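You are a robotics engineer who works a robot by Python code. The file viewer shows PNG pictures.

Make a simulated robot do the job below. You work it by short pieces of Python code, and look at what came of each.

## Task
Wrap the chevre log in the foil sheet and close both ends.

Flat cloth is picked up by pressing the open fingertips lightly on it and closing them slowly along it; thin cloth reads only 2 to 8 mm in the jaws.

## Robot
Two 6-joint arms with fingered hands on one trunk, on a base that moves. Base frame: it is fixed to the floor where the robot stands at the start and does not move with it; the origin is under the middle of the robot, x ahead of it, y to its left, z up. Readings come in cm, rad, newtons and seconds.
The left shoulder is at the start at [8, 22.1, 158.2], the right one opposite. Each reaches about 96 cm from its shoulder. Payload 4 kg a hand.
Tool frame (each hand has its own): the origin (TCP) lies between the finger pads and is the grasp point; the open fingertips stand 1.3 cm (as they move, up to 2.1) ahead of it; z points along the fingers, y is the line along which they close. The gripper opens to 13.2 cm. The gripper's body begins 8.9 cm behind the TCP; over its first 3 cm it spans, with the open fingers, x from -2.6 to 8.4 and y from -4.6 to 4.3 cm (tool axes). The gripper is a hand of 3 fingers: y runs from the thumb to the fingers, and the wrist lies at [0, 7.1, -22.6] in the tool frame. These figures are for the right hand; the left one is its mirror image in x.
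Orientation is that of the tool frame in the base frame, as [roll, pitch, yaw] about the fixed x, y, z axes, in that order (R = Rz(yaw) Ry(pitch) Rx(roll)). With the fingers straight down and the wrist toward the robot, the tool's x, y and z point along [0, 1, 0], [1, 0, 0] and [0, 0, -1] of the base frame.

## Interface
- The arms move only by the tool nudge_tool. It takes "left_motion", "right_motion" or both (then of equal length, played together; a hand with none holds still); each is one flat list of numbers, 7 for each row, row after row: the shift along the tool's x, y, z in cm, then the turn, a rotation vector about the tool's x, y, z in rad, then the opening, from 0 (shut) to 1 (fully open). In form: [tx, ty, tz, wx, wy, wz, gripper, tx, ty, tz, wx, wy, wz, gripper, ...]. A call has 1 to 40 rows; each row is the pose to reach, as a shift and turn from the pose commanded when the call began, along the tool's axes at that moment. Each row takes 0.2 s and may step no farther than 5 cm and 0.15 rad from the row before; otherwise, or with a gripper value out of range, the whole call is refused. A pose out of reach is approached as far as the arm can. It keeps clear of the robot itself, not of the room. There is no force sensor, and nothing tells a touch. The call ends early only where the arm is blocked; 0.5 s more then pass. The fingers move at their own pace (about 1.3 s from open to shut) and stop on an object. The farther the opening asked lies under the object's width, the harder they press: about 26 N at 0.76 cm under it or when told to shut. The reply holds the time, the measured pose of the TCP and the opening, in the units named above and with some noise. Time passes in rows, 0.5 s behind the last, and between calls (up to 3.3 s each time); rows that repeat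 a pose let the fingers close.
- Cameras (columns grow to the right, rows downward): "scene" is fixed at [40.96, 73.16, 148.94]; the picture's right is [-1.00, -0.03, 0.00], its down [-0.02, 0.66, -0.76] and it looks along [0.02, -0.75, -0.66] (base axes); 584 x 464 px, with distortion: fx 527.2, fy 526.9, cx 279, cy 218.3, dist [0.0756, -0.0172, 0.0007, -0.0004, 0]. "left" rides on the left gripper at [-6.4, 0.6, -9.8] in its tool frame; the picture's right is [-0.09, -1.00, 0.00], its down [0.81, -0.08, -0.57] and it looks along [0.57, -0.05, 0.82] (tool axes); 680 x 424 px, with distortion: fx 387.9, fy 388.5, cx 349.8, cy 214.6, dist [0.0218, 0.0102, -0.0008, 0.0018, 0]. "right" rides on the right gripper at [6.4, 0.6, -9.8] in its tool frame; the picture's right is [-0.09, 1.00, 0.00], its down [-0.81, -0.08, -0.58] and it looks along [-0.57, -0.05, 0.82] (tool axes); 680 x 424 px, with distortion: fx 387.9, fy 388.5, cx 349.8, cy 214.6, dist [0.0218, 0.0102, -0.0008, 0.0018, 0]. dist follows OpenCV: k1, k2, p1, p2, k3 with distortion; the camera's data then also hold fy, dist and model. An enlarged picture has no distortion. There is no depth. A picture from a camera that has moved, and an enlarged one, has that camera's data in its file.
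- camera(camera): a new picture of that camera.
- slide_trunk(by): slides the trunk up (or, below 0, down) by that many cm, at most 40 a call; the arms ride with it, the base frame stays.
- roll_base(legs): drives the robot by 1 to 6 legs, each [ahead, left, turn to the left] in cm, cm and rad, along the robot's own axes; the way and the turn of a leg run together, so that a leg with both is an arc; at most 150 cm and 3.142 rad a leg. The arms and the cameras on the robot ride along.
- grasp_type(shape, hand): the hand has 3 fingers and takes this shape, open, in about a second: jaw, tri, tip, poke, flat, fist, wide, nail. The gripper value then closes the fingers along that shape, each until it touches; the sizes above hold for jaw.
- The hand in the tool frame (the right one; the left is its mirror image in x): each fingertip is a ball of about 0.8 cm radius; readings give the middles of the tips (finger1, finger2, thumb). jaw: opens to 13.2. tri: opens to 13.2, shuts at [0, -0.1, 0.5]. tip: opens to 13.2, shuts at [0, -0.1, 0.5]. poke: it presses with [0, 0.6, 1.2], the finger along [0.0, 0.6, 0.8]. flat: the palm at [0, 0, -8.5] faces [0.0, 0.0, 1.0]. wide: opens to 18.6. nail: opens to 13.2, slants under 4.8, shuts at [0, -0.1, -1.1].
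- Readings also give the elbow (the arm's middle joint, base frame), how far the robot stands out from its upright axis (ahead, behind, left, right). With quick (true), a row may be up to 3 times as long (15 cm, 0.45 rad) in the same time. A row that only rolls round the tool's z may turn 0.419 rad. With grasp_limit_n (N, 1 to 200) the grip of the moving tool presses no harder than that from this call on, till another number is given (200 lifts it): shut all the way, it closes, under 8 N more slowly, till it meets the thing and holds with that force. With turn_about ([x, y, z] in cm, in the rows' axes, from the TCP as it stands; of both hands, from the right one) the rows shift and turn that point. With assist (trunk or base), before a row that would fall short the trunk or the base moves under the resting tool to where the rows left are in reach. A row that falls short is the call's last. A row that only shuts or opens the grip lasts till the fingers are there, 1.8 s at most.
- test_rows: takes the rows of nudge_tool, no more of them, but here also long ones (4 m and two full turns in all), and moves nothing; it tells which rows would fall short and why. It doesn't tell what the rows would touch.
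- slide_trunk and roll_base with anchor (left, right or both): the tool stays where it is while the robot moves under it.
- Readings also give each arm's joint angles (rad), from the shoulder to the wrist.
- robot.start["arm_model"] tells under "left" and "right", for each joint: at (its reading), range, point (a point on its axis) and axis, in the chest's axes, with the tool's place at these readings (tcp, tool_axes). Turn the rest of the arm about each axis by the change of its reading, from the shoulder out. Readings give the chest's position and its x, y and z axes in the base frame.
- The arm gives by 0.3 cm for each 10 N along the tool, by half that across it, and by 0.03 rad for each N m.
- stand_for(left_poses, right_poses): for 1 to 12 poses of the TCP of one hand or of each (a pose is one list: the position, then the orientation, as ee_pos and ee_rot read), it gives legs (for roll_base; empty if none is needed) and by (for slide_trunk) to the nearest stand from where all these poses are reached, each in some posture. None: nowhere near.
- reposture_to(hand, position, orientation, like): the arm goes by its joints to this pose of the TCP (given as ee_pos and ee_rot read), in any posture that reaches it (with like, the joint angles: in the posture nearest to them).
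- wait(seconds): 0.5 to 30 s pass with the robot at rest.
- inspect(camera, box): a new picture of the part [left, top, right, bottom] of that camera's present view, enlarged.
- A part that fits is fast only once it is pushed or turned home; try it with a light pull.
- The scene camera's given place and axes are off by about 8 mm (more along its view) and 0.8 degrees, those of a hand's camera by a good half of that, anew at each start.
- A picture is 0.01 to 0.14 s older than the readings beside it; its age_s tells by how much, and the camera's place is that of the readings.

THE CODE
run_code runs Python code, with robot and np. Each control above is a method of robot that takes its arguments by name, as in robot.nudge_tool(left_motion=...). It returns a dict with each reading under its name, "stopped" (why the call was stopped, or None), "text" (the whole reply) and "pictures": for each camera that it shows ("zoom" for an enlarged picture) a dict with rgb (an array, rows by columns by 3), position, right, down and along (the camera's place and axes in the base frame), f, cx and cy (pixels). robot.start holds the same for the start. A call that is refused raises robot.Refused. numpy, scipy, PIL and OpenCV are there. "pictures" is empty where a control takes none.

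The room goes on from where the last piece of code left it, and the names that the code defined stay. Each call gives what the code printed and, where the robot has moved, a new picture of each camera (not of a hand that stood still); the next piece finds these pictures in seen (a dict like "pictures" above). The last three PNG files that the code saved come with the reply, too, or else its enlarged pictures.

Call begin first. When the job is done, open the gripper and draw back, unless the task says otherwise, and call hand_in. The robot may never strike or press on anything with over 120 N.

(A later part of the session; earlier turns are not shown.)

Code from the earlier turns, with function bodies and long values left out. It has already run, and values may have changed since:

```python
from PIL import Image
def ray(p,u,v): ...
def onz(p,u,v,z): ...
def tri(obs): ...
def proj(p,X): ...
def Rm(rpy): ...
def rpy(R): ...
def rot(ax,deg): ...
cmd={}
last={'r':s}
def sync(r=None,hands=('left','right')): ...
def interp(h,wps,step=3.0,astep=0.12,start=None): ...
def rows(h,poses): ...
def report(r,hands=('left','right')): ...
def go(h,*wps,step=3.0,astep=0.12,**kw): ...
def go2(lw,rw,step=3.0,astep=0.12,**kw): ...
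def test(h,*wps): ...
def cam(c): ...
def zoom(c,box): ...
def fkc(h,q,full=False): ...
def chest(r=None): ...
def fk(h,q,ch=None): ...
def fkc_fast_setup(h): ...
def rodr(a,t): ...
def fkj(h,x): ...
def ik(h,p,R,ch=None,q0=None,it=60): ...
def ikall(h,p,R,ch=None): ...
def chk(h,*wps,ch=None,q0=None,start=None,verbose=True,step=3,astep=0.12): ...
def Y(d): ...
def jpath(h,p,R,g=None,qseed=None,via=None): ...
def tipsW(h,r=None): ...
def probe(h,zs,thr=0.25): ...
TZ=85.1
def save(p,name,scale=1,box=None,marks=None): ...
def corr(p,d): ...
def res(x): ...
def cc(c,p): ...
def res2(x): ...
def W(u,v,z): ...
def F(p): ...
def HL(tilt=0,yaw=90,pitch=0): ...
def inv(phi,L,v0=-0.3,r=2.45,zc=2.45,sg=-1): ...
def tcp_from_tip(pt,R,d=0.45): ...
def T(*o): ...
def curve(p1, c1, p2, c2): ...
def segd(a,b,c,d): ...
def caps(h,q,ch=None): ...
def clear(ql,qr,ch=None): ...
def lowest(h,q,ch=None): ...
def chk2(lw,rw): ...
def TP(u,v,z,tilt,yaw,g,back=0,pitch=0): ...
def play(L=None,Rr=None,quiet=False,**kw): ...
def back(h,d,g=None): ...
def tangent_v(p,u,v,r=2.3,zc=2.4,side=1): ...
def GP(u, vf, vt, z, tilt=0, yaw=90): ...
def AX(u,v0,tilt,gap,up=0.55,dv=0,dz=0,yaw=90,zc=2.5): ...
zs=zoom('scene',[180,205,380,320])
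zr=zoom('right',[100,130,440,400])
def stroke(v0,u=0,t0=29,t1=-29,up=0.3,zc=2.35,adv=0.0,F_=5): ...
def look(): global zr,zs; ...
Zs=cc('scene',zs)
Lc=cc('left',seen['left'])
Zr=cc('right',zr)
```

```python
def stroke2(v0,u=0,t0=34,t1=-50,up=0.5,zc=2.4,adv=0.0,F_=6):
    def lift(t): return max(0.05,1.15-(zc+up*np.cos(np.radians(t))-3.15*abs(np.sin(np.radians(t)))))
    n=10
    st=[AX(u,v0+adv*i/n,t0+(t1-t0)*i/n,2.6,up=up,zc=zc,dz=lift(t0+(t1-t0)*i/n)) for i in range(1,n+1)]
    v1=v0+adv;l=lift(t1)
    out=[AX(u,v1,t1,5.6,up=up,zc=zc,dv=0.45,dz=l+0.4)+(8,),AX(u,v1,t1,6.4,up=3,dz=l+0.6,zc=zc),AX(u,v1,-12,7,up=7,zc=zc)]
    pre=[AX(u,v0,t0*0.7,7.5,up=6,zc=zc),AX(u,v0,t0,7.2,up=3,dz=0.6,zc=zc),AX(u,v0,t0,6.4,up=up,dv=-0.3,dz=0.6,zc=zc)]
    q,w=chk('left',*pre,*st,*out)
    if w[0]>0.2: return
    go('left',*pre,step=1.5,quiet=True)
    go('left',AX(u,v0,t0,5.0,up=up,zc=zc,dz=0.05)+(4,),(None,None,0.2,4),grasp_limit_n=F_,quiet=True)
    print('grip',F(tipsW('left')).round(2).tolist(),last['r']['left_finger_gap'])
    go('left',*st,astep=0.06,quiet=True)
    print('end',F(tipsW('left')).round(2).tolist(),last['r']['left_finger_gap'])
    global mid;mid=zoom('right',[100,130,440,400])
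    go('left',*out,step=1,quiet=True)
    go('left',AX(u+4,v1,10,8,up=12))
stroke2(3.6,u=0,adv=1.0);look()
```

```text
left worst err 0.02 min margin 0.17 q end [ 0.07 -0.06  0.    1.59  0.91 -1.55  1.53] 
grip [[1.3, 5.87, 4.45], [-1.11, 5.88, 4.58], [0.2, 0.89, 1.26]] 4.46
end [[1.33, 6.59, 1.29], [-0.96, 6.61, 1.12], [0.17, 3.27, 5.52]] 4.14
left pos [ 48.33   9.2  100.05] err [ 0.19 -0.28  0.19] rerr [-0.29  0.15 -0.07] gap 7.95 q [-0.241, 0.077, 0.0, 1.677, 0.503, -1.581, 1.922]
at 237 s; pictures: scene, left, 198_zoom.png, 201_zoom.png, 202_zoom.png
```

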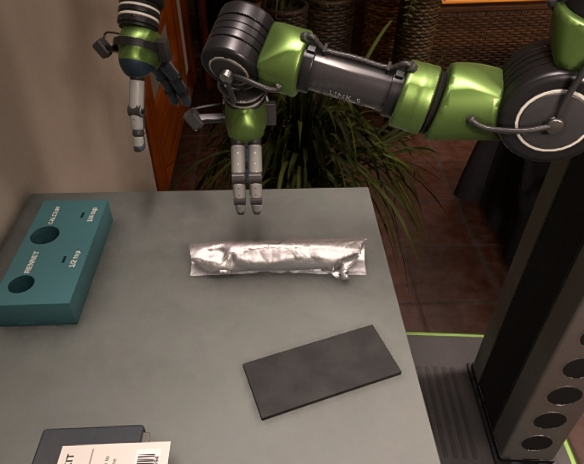

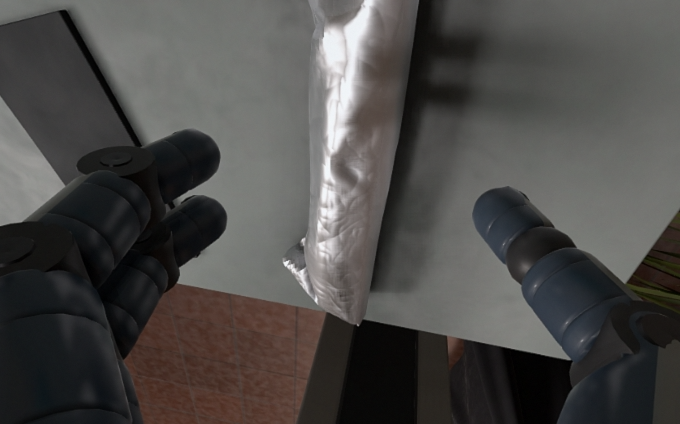

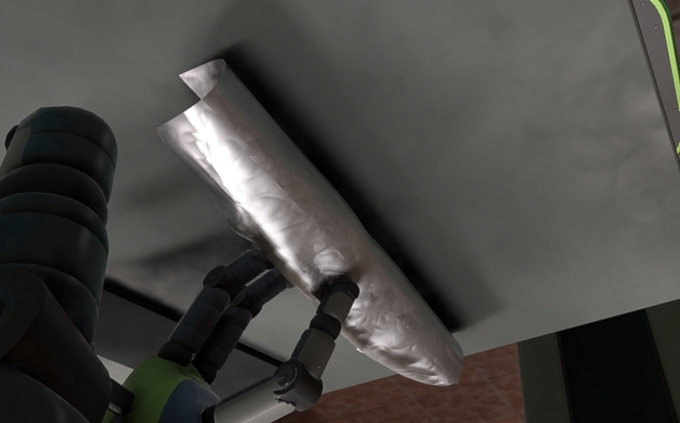

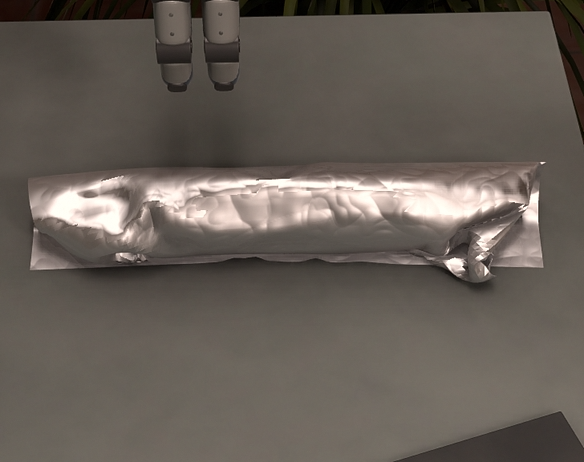

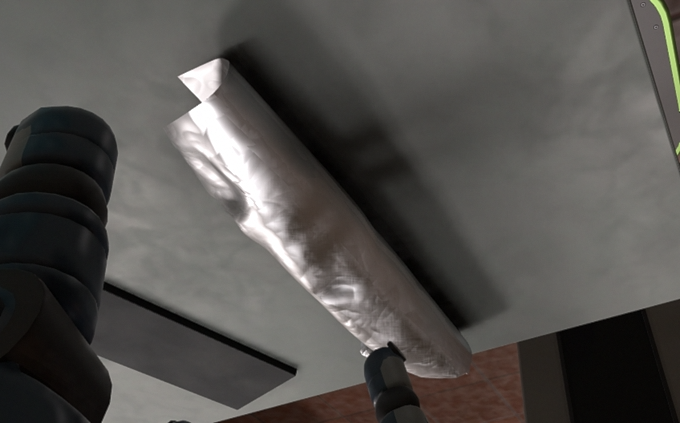

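```python
Zs=cc('scene',zs);Lc=cc('left',seen['left']);Zr=cc('right',zr)
print('sheet corners',F(onz(Zs,30,269,TZ)),F(onz(Zs,543,267,TZ)),T((Zs,30,269),(Zr,178,77)))
print([tangent_v(Zs,*uv,side=-1,r=2.45,zc=2.4) for uv in [(165,168),(280,166),(420,164)]])
print('L back',[tangent_v(Lc,*uv,side=-1,r=2.45,zc=2.4) for uv in [(418,10),(402,120),(380,230)]])
print('L front',[tangent_v(Lc,*uv,side=1,r=2.45,zc=2.4) for uv in [(311,40),(309,130),(306,230)]])
print('lump',T((Zs,478,282),(Lc,283,262)))
r=go('left',AX(12,3.5,0,9,up=9))
zl=zoom('left',[200,0,500,300])
```

```text
sheet corners [14.56  5.52  0.  ] [-14.4    6.14   0.  ] (array([14.5 ,  5.54,  0.05]), [0.06, 0.06])
[array([6.85, 3.54]), array([0.34, 3.55]), array([-7.6,  3.6])]
L back [array([8.23, 3.68]), array([2.49, 3.48]), array([-5.78,  3.64])]
L front [array([6.28, 4.18]), array([1.2 , 4.12]), array([-6.51,  4.08])]
lump (array([-10.55,   8.64,   1.96]), [0.39, 0.39])
left pos [56.07 10.87 96.99] err [ 0.01 -0.18 -0.06] rerr [-0.2  -0.07 -0.13] gap 9.1 q [-0.084, 0.257, 0.0, 1.335, 0.696, -1.491, 1.691]
at 239 s; pictures: scene, left, 205_zoom.png
```

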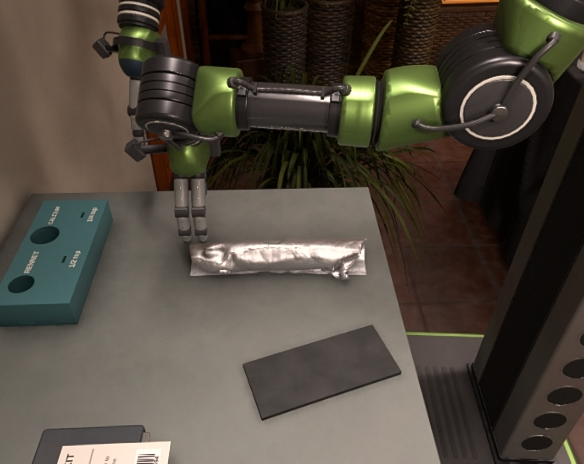

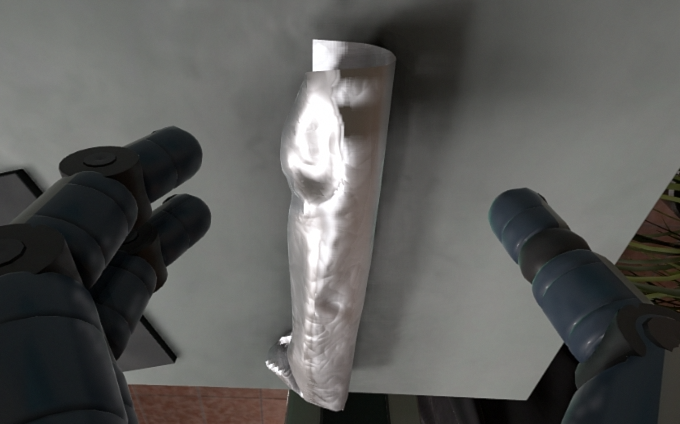

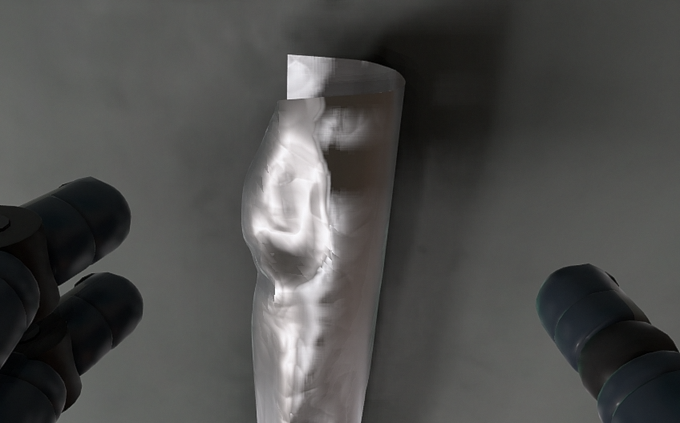

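```python
v0=3.8
r=go('left',GP(11.6,v0+4.6,v0-4.4,7),GP(11.6,v0+4.6,v0-4.4,1.25),step=1.5,grasp_limit_n=14)
print(F(tipsW('left')))
r=go('left',TP(11.4,v0,1.35,0,90,0.25)+(8,),TP(11.2,v0,1.5,0,90,0)+(6,),(None,None,0,3))
print(F(tipsW('left')))
look()
```

```text
left pos [55.66 11.29 86.72] err [ 0.03 -0.13 -0.08] rerr [-0.2  -0.07 -0.13] gap 7.3 q [-0.079, 0.335, 0.0, 0.911, 0.745, -1.232, 1.454]
[[12.8   8.27  1.08]
 [10.44  8.15  1.09]
 [11.57 -0.74  1.21]]
left pos [55.44 11.17 87.06] err [ 0.2  -0.13  0.01] rerr [-0.2  -0.07 -0.13] gap 0.42 q [-0.082, 0.319, 0.0, 0.941, 0.742, -1.241, 1.468]
[[12.57  4.21  1.61]
 [10.16  4.24  1.7 ]
 [11.34  3.27  1.85]]
at 248 s; pictures: scene, left, 209_zoom.png, 210_zoom.png
```

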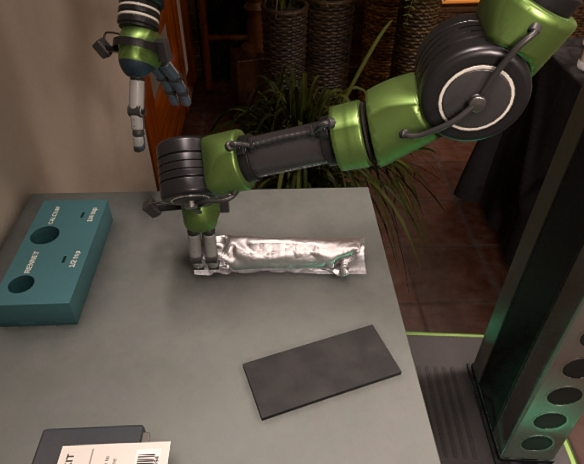

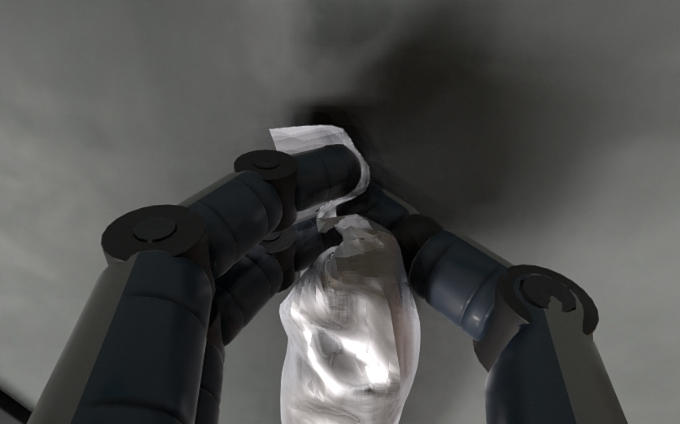

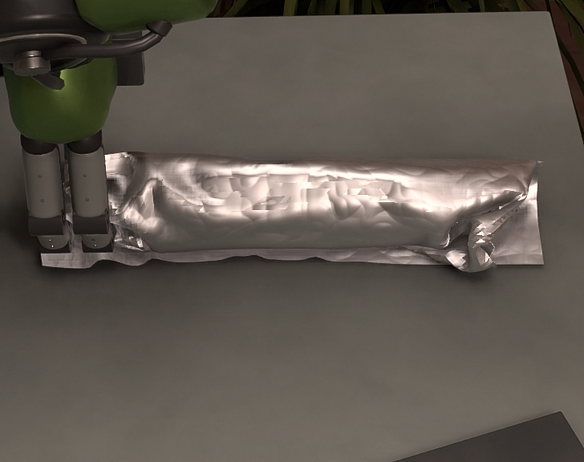

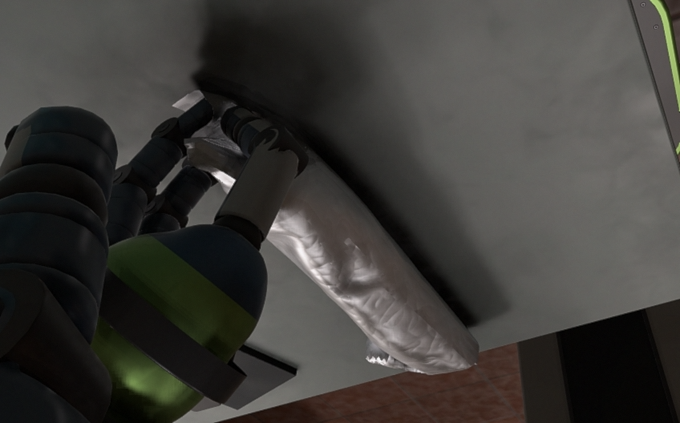

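```python
r=go('left',GP(11.3,v0+4.0,v0-3.6,1.6)+(10,),GP(11.6,v0+4.4,v0-4.2,4),GP(11.6,v0+4.4,v0-4.2,11),step=1.2,quiet=True)
def viewpose(h,campos,target,roll_up=None):
    # tool pose that puts the camera at campos looking at target, hand on top
    sx=1 if h=='right' else -1
    al=np.array([-0.57*sx,-0.05,0.82]);al/=np.linalg.norm(al)
    dn=np.array([-0.81*sx,-0.08,-0.575]);dn-=al*(dn@al);dn/=np.linalg.norm(dn)
    A=np.array([np.cross(dn,al),dn,al]).T
    a=np.array(target)-campos;a/=np.linalg.norm(a)
    up=np.array([0,0,1.]) if roll_up is None else np.array(roll_up,float)
    d=up-a*(up@a);d/=np.linalg.norm(d)
    B=np.array([np.cross(d,a),d,a]).T;R=B@A.T
    return np.array(campos)-R@np.array([6.4*sx,0.6,-9.8]),R
for cp,tg in [((18,24,9),(10,3.8,3.5)),((20,22,9),(10,3.8,3.5)),((22,20,11),(10,3.8,3.5)),((24,14,12),(10,3.8,3.5))]:
    p,R=viewpose('left',W(*cp),W(*tg));print(F(p),[(q,round(m,2),lowest('left',q)) for q,m in ikall('left',p,R)[:2]])
```

```text
[13.89 13.5   5.8 ] [(array([ 0.32,  0.52,  0.  ,  0.54,  1.14, -1.12,  2.11]), 0.51, (6.5, 'cam')), (array([ 0.32,  0.52,  0.  ,  0.54, -2.  ,  1.12, -1.03]), 0.51, (6.5, 'cam'))]
[14.62 12.13  5.68] []
[15.57 11.25  6.6 ] []
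[15.64  7.86  6.54] []
at 255 s; pictures: scene, left
```

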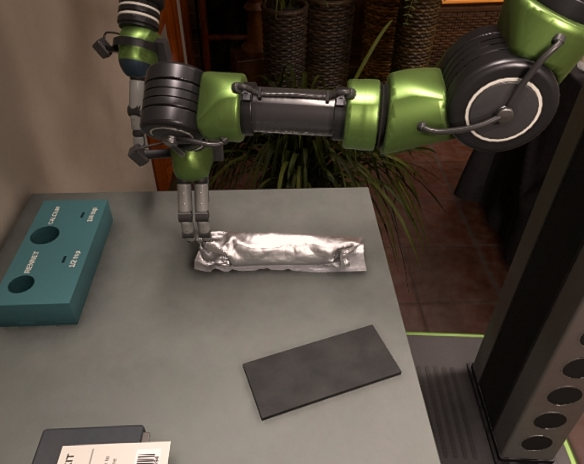

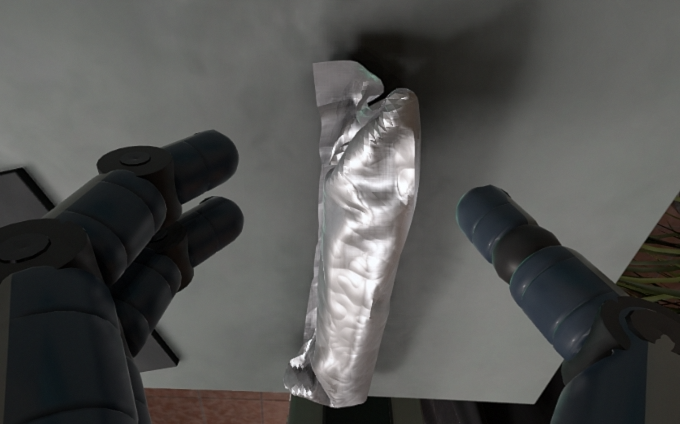

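```python
p,R=viewpose('left',W(16,25,9.5),W(9,3.8,3.0))
wp=[(W(12,14,13),HL(-10,115),1.0),(p+[0,0,4],R,1.0),(p,R,1.0)]
q,w=chk('left',*wp)
if w[0]<0.2:
    r=go('left',*wp);print(F(tipsW('left')))
    zl=zoom('left',[200,100,520,320])
```

```text
left worst err 0.00 min margin 0.54 q end [ 0.34  0.38  0.    0.8   1.08 -1.12  2.23] 
left pos [56.25 21.91 91.14] err [ 0.34 -0.04  0.14] rerr [0.01 0.31 0.24] gap 13.16 q [0.339, 0.363, 0.0, 0.833, 1.075, -1.129, 2.248]
[[ 6.39 17.66  4.45]
 [ 5.45 15.97  6.04]
 [19.7  11.32  6.13]]
at 258 s; pictures: scene, left, 215_zoom.png
```

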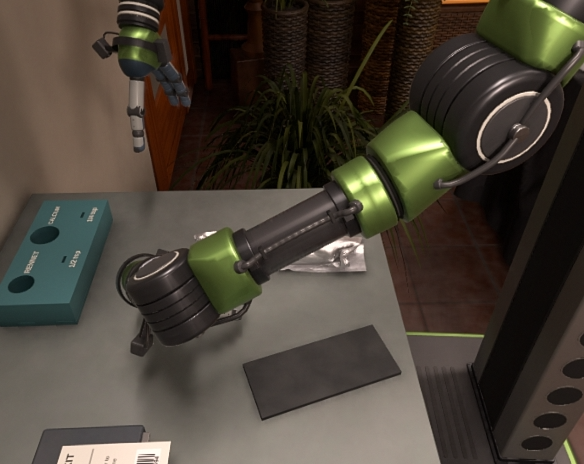

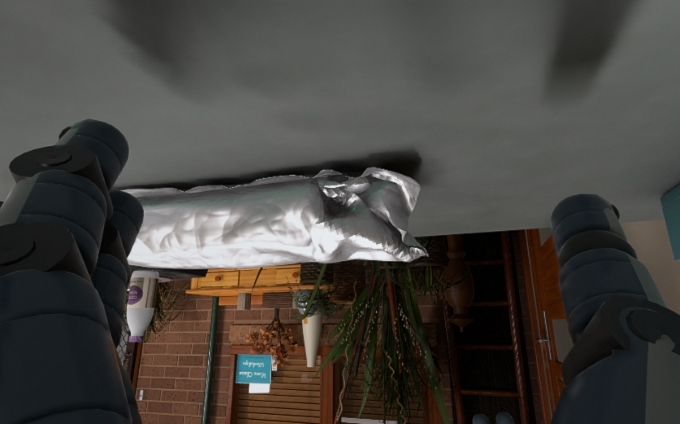

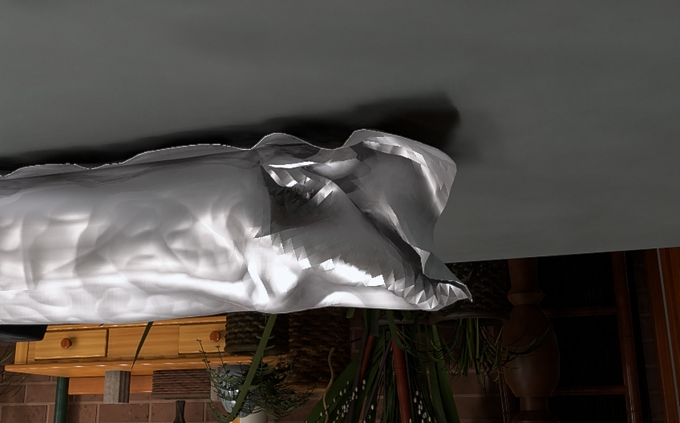

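```python
def up(c,box,name,gam=0.7):
    z=zoom(c,box);im=np.ascontiguousarray(z['rgb'][::-1,::-1]).astype(float)/255
    Image.fromarray((255*im**gam).astype(np.uint8)).save(name);return z
zl=up('left',[295,155,445,275],'end.png')
```

```text
at 258 s; pictures: end.png
```

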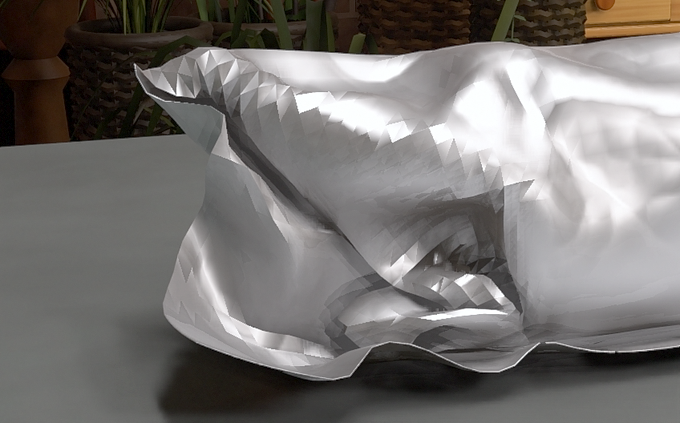

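```python
for cp in [(-13,25,9.5),(-10,25,9.5),(-7,25,9.5)]:
    p,R=viewpose('left',W(*cp),W(-11,3.8,3.0))
    q,w=chk('left',(p,R,1.0))
    print(lowest('left',q))
    if w[0]<0.2 and w[1]>0.1: break
r=go('left',(p,R,1.0));print(F(tipsW('left')))
zl=up('left',[270,150,430,280],'end.png')
```

```text
left worst err 0.01 min margin 0.58 q end [ 0.65 -0.46  0.    1.69  1.06 -1.06  2.34] 
(7.1, 'cam')
left pos [32.11 20.02 90.94] err [0.58 0.05 0.08] rerr [-0.26 -0.34 -0.42] gap 13.16 q [0.658, -0.45, 0.0, 1.691, 1.066, -1.075, 2.328]
[[-18.59  14.5    4.19]
 [-18.81  12.57   5.75]
 [ -3.88  13.85   6.  ]]
at 260 s; pictures: scene, left, end.png
```

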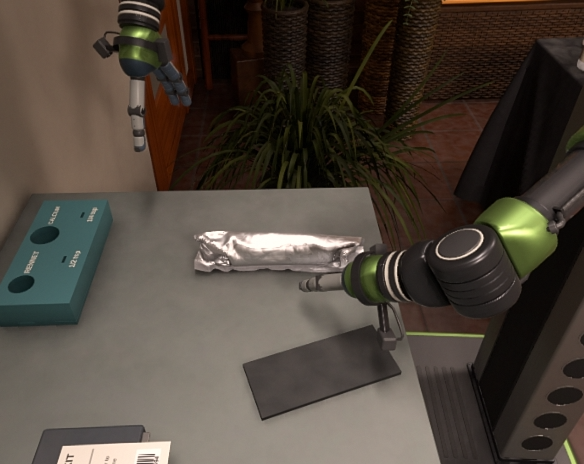

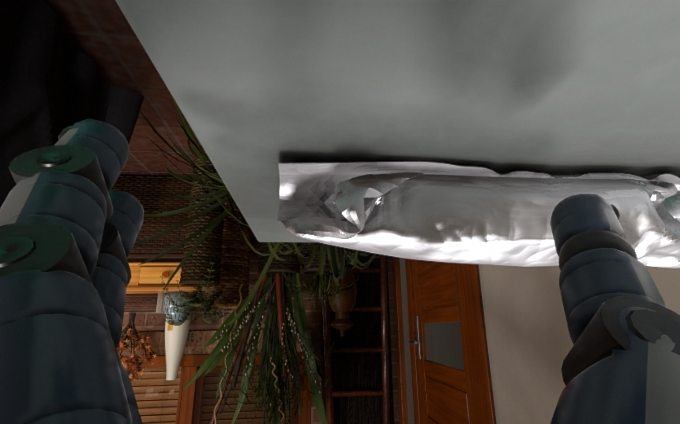

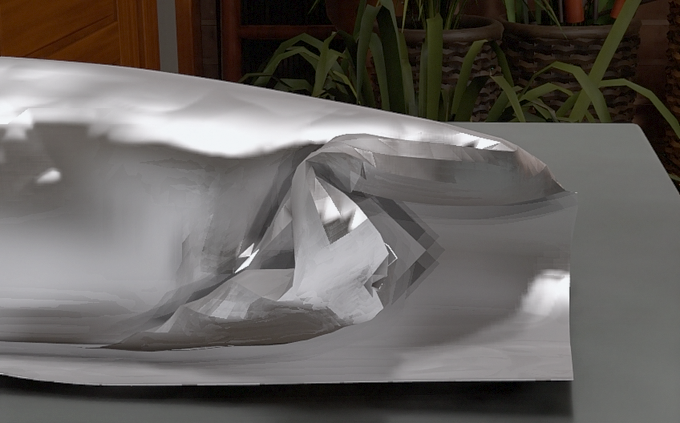

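```python
wp=[(cmd['left'][0]+[2,0,6],None,1.0),AX(4,3.5,10,9,up=12)]
chk('left',*wp);go('left',*wp);sync(hands=['left'])
look();Zs=cc('scene',zs);Lc=cc('left',seen['left']) 
```

```text
left worst err 0.00 min margin 0.45 q end [-0.26  0.09  0.    1.65  0.49 -1.56  1.94] 
STOPPED: None [('left hand out of reach, approached as far as the arm can', "row 1 (row 1: the arm would meet the robot's body; short by 1.3 cm and 0.0 rad)")]
left pos [32.33 20.01 91.82] err [0. 0. 0.] rerr [0. 0. 0.] gap 13.16 q [0.649, -0.456, 0.0, 1.726, 1.052, -1.082, 2.361]
at 261 s; pictures: scene, left, 222_zoom.png, 223_zoom.png
```

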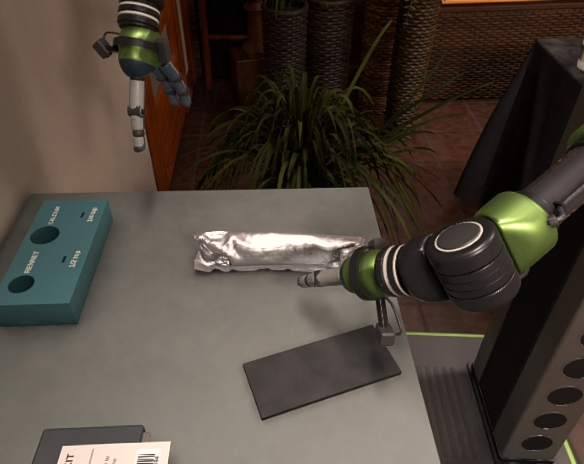

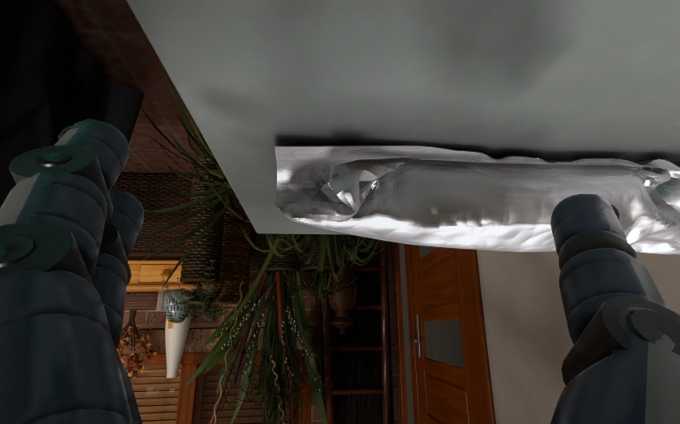

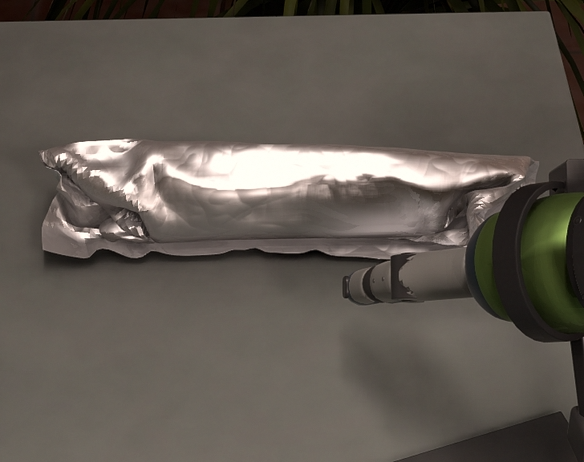

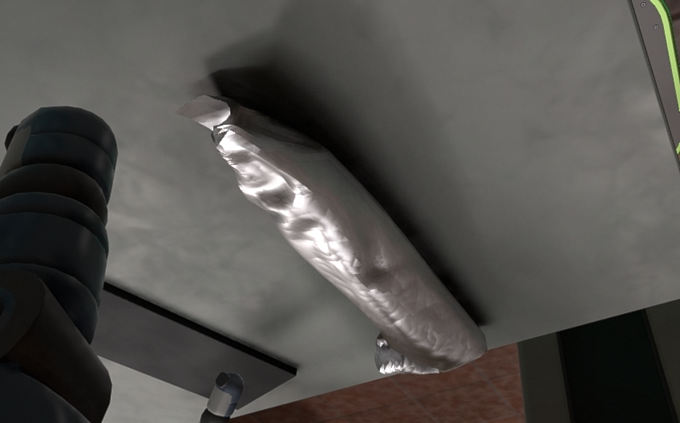

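```python
wp=[(cmd['left'][0]+[12,1,0],None,1.0),(cmd['left'][0]+[14,0,6],None,1.0),AX(4,3.5,10,9,up=12)]
chk('left',*wp);go('left',*wp)
look()
```

```text
left worst err 0.00 min margin 0.22 q end [-0.26  0.09  0.    1.65  0.49 -1.56  1.94] 
left pos [48.11  8.37 99.69] err [-0.1  -0.02 -0.17] rerr [-0.13  0.34  0.16] gap 9.08 q [-0.262, 0.082, 0.0, 1.66, 0.496, -1.562, 1.941]
at 267 s; pictures: scene, left, 226_zoom.png, 227_zoom.png
```

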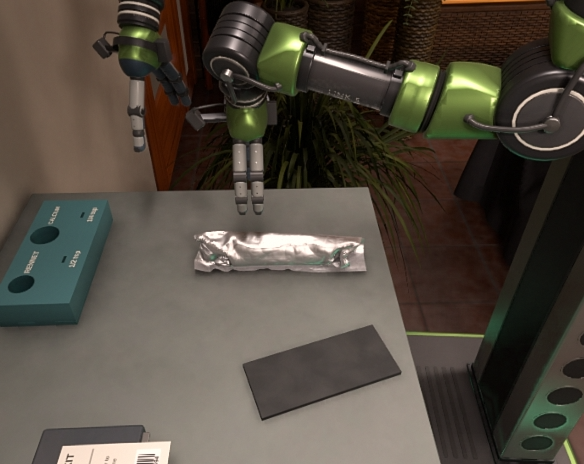

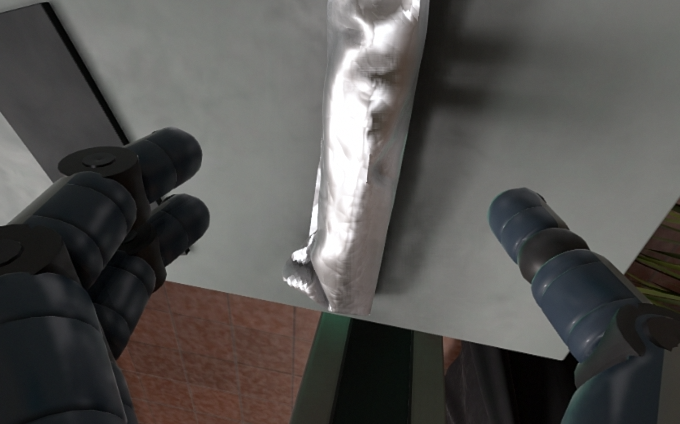

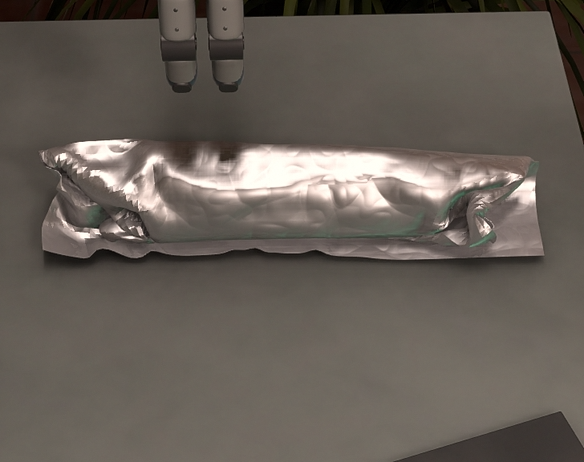

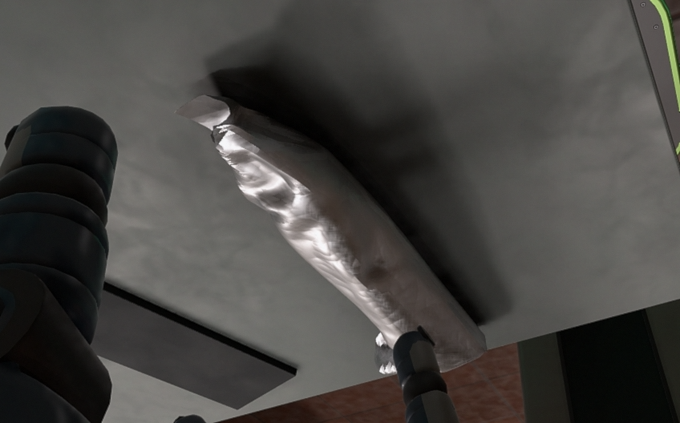

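```python
Zs=cc('scene',zs);Lc=cc('left',seen['left'])
print([tangent_v(Zs,*uv,side=-1,r=2.45,zc=2.4) for uv in [(165,141),(280,145),(420,149)]])
print('L back',[tangent_v(Lc,*uv,side=-1,r=2.45,zc=2.4) for uv in [(424,30),(405,140),(387,230)]])
print('L front',[tangent_v(Lc,*uv,side=1,r=2.45,zc=2.4) for uv in [(328,40),(323,130),(317,220)]])
def strokeB(v0,u=0,t0=-30,t1=45,up=0.45,zc=2.4,adv=0.0,F_=6,release=True):
    def lift(t): return max(0.05,1.15-(zc+up*np.cos(np.radians(t))-3.15*abs(np.sin(np.radians(t)))))
    n=10;s0=np.sign(t0);s1=np.sign(t1)
    st=[AX(u,v0+adv*i/n,t0+(t1-t0)*i/n,2.6,up=up,zc=zc,dz=lift(t0+(t1-t0)*i/n)) for i in range(1,n+1)]
    v1=v0+adv;l=lift(t1)
    out=[AX(u,v1,t1,5.8,up=up,zc=zc,dv=-0.45*s1,dz=l+0.45)+(8,),AX(u,v1,t1,6.8,up=3,dz=l+0.7,zc=zc),AX(u,v1,12*s1,7.5,up=8,zc=zc)]
    pre=[AX(u,v0,t0*0.7,8,up=6,zc=zc),AX(u,v0,t0,7.6,up=3,dz=0.7,zc=zc),AX(u,v0,t0,6.8,up=up,dv=-0.3*s0,dz=0.7,zc=zc)]
    q,w=chk('left',*pre,*st,*out)
    if w[0]>0.2: return
    go('left',*pre,step=1.5,quiet=True)
    go('left',AX(u,v0,t0,5.0,up=up,zc=zc,dz=lift(t0))+(4,),(None,None,0.2,4),grasp_limit_n=F_,quiet=True)
    print('grip',F(tipsW('left')).round(2).tolist(),last['r']['left_finger_gap'])
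    go('left',*st,astep=0.06,quiet=True)
    print('end',F(tipsW('left')).round(2).tolist(),last['r']['left_finger_gap'])
    if release:
        go('left',*out,step=1,quiet=True)
        go('left',AX(u+4,v1,10,8,up=12))
strokeB(2.8,adv=-1.0);look()
```

```text
[array([6.93, 1.24]), array([0.31, 1.77]), array([-7.71,  2.33])]
L back [array([7.27, 2.41]), array([1.3 , 2.27]), array([-5.53,  2.29])]
L front [array([6.27, 2.37]), array([1.27, 2.34]), array([-5.44,  2.37])]
left worst err 0.00 min margin 0.42 q end [-0.35  0.01  0.    1.63  0.45 -1.45  1.97] 
grip [[1.14, 5.81, 0.96], [-1.32, 5.77, 1.02], [-0.07, 0.28, 4.26]] 4.75
end [[1.28, 3.39, 5.12], [-1.12, 3.32, 5.04], [0.09, -0.41, 1.6]] 3.8
left pos [48.31  6.82 99.66] err [-0.    0.13 -0.2 ] rerr [-0.04  0.63  0.04] gap 7.99 q [-0.297, 0.098, 0.0, 1.642, 0.489, -1.548, 1.969]
at 284 s; pictures: scene, left, 234_zoom.png, 235_zoom.png
```

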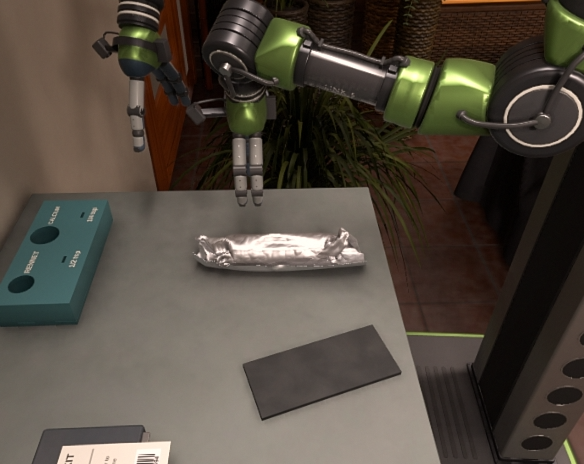

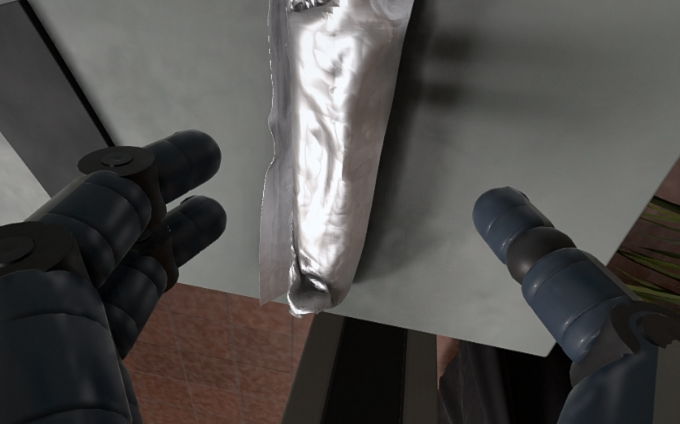

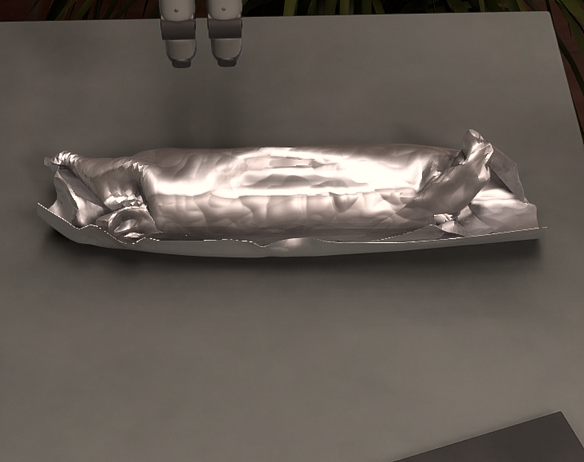

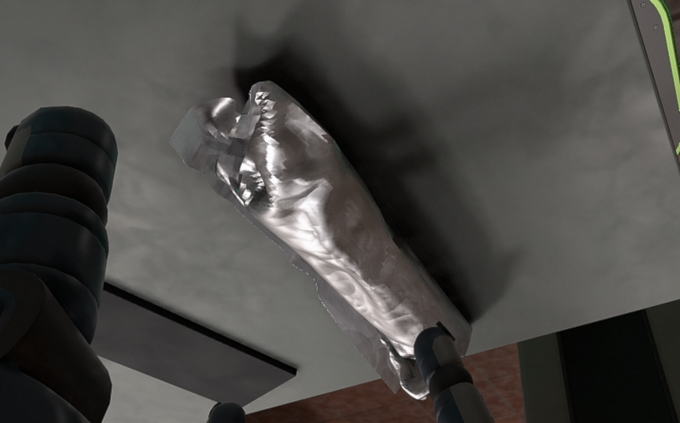

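```python
Zs=cc('scene',zs);Lc=cc('left',seen['left']);Zr=cc('right',zr)
curve(Zs,[(160,232),(215,239),(265,246),(300,238),(380,243),(460,238),(546,227)],Lc,[(270,0),(266,30),(270,90),(269,130),(274,160),(263,190),(259,250),(260,303)])
print('far tail corner',T((Zs,37,203),(Zr,170,140)),'far top',T((Zs,45,160),(Zr,252,85)))
print('lump',T((Zs,473,129),(Lc,305,312)),T((Zs,473,129),(Zr,412,396)))
print('L back',[tangent_v(Lc,*uv,side=-1,r=2.45,zc=2.4) for uv in [(408,30),(382,140),(367,230)]])
print('L front',[tangent_v(Lc,*uv,side=1,r=2.45,zc=2.4) for uv in [(289,50),(292,130),(296,220)]])
```

```text
(160, 232) [7.01 6.3  3.53] [0.01, 0.01]
(215, 239) [4.01 6.46 3.07] [0.01, 0.01]
(265, 246) [1.25 6.68 2.69] [0.02, 0.02]
(300, 238) [-0.64  6.41  2.95] [0.02, 0.02]
(380, 243) [-4.96  7.18  3.21] [0.05, 0.05]
(460, 238) [-9.29  7.38  3.68] [0.04, 0.04]
(546, 227) [-13.86   7.28   4.19] [0.14, 0.14]
far tail corner (array([13.59,  4.97,  4.69]), [0.13, 0.13]) far top (array([13.87,  0.17,  3.43]), [0.0, 0.0])
lump (array([-10.15,   2.77,   7.29]), [0.21, 0.21]) (array([-9.99,  3.3 ,  7.63]), [0.34, 0.34])
L back [array([7.21, 1.71]), array([1.05, 2.15]), array([-5.91,  2.22])]
L front [array([5.62, 2.96]), array([1.11, 2.76]), array([-5.58,  2.41])]
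at 284 s; pictures: none, as the robot has not moved
```

```python
def squeeze(u,v0,tilt=12,F_=5,up=0.1,g0=8.4,dv0=0.9,zc=2.4):
    go('left',AX(u,v0,tilt,g0,up=6.5,dv=dv0,zc=zc),AX(u,v0,tilt,g0,up=up,dv=dv0,dz=0.2,zc=zc),step=1.5,quiet=True,grasp_limit_n=F_)
    go('left',AX(u,v0,tilt,5.2,up=up,zc=zc)+(7,),(None,None,0.2,4),(None,None,0.2,2),quiet=True)
    print('squeeze',u,F(tipsW('left')).round(2).tolist(),last['r']['left_finger_gap'])
    go('left',AX(u,v0,tilt,7.4,up=up,zc=zc,dz=0.1)+(5,),AX(u,v0,tilt,7.6,up=6.5,zc=zc),step=1.5,quiet=True)
squeeze(0,2.5);squeeze(5.3,2.4);squeeze(-5.3,2.5)
go('left',AX(4,2.5,10,8,up=12));look()
```

```text
squeeze 0 [[1.07, 5.57, 2.82], [-1.36, 5.65, 2.88], [-0.1, -0.58, 1.67]] 4.65
squeeze 5.3 [[6.26, 5.45, 2.89], [3.89, 5.42, 2.94], [5.08, -0.7, 1.68]] 4.72
squeeze -5.3 [[-4.09, 5.55, 2.93], [-6.59, 5.77, 3.07], [-5.33, -0.55, 1.74]] 4.76
left pos [48.47  7.48 99.67] err [ 0.2   0.09 -0.19] rerr [0.09 0.41 0.16] gap 7.84 q [-0.283, 0.094, 0.0, 1.646, 0.49, -1.552, 1.958]
at 313 s; pictures: scene, left, 247_zoom.png, 248_zoom.png
```

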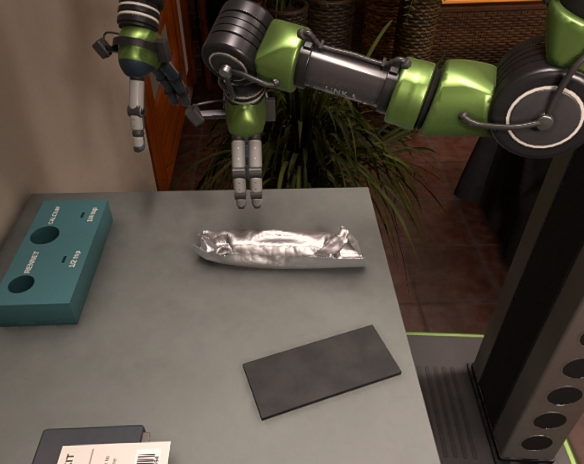

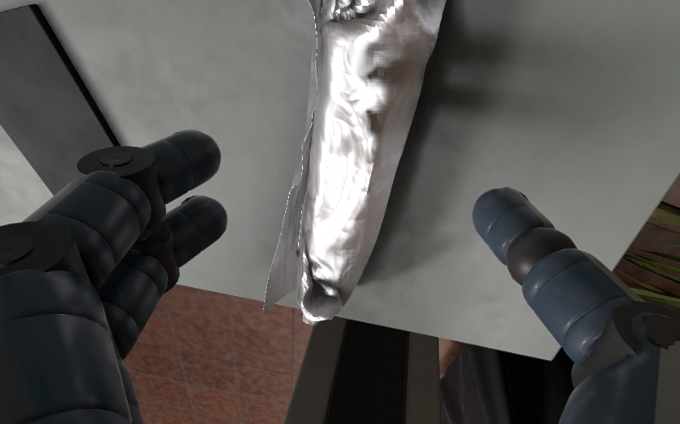

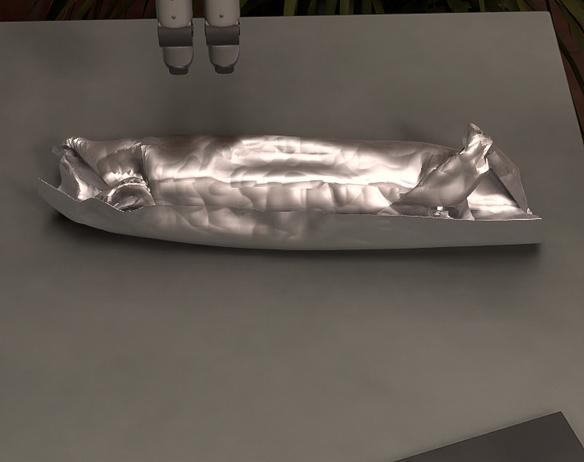

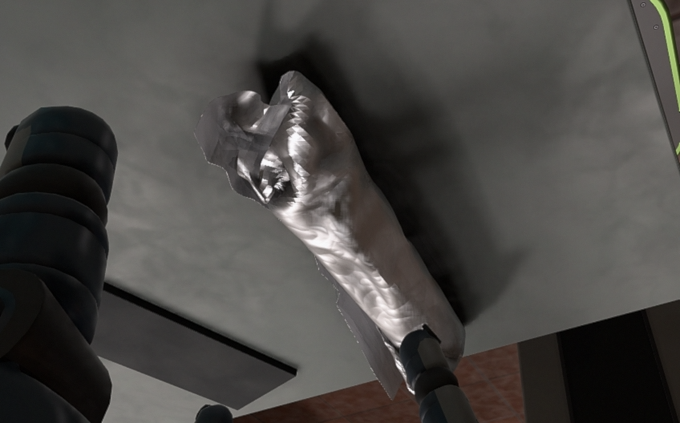

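```python
def crimp(u,vc,z,g0=8.5,tilt=0,F_=14,h='left',yaw=90,release=True,zup=8,u1=None):
    u1=u if u1 is None else u1
    go(h,TP(u,vc,z,tilt,yaw,g0/13.2,zup),TP(u,vc,z,tilt,yaw,g0/13.2),step=1.5,quiet=True,grasp_limit_n=F_)
    go(h,TP(u1,vc,z,tilt,yaw,0)+(12,),(None,None,0,3),quiet=True)
    print('crimp',F(tipsW(h)).round(2).tolist(),last['r'][h+'_finger_gap'])
    if release:
        go(h,TP(u1,vc,z,tilt,yaw,g0*0.7/13.2)+(7,),TP(u1,vc,z,tilt,yaw,g0*0.7/13.2,zup),step=1.5,quiet=True)
crimp(11.4,1.9,2.9,g0=9,release=False,u1=11.2);look()
```

```text
crimp [[12.3, 2.71, 2.52], [9.9, 2.79, 2.52], [11.1, 1.55, 2.92]] 0.52
at 320 s; pictures: scene, left, 252_zoom.png, 253_zoom.png
```

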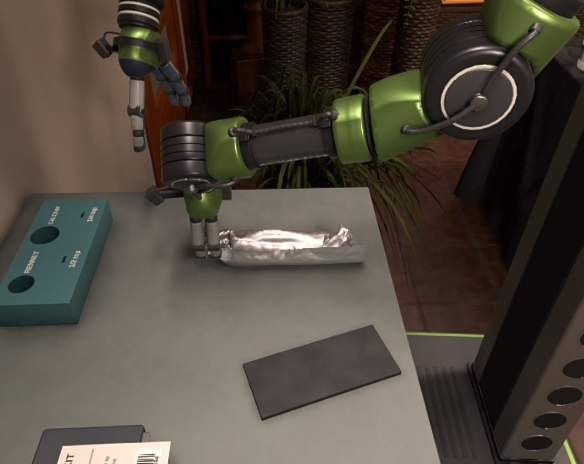

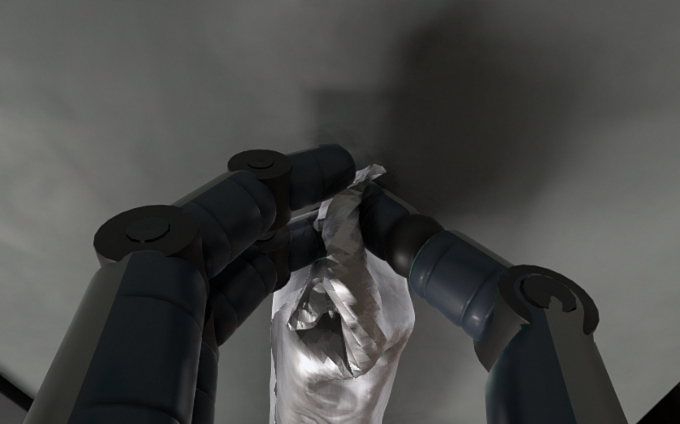

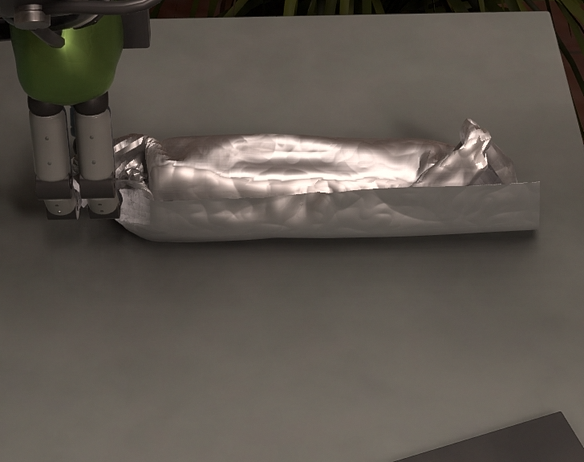

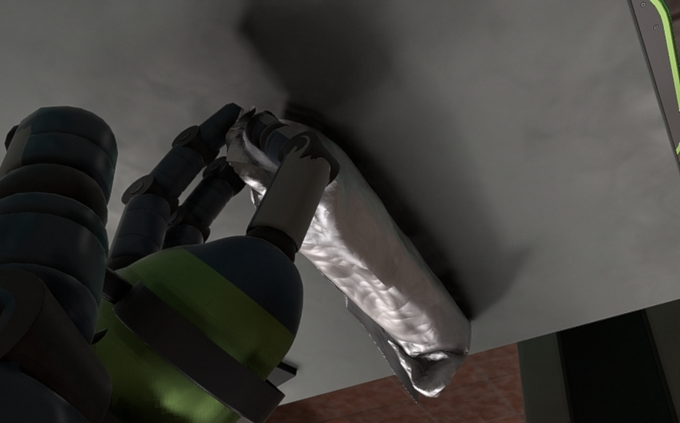

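```python
go('left',TP(11.2,1.9,2.9,0,90,0.45)+(8,),TP(11.2,1.9,2.9,0,90,0.45,6),step=1.5,quiet=True)
go('left',TP(14,1.9,10,0,90,0.7))
look();zl=zoom('left',[230,60,470,300])
```

```text
left pos [58.21  9.53 95.15] err [ 0.06 -0.05 -0.4 ] rerr [ 0.31  0.25 -0.01] gap 9.3 q [-0.112, 0.332, 0.0, 1.175, 0.691, -1.412, 1.667]
at 326 s; pictures: scene, left, 257_zoom.png, 258_zoom.png, 259_zoom.png
```

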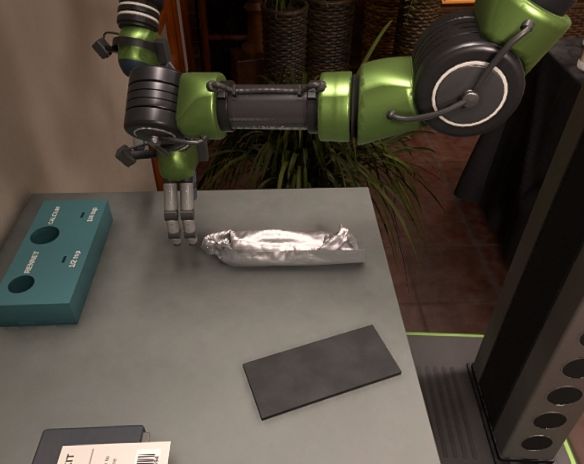

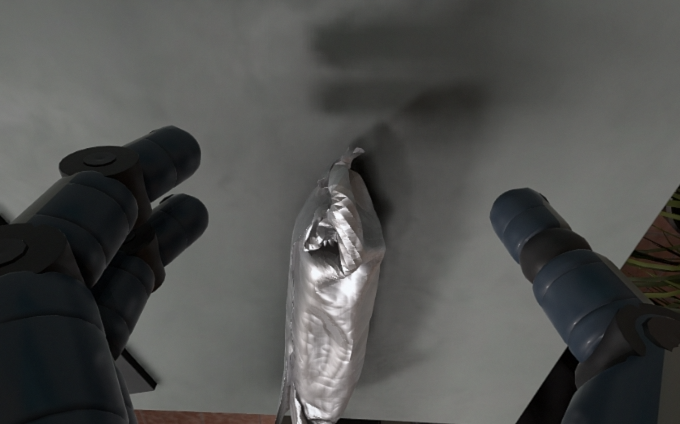

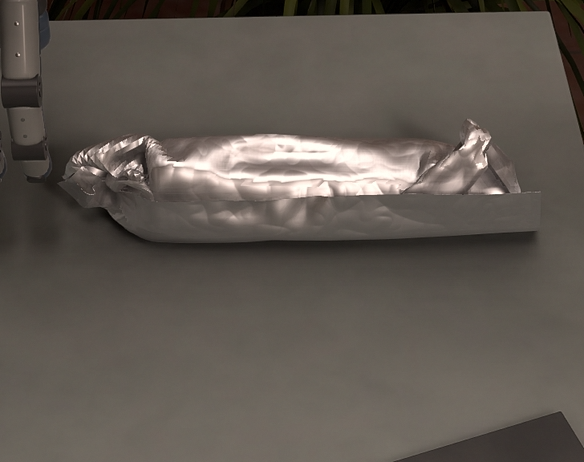

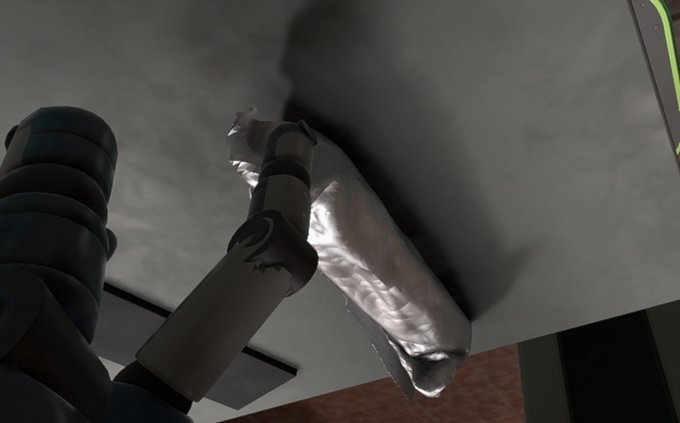

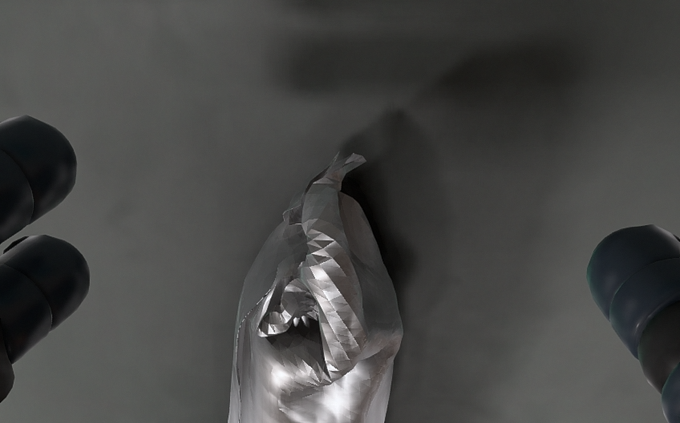

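```python
go('left',TP(-4,2.5,13,0,90,0.7))
zl=zoom('left',[230,60,470,300]);zs=zoom('scene',[300,215,380,280])
```

```text
left pos [40.07  8.92 98.2 ] err [-0.08 -0.12 -0.35] rerr [ 0.26  0.02 -0.01] gap 9.3 q [-0.195, -0.164, 0.0, 1.854, 0.667, -1.499, 1.845]
at 328 s; pictures: scene, left, 262_zoom.png, 263_zoom.png
```

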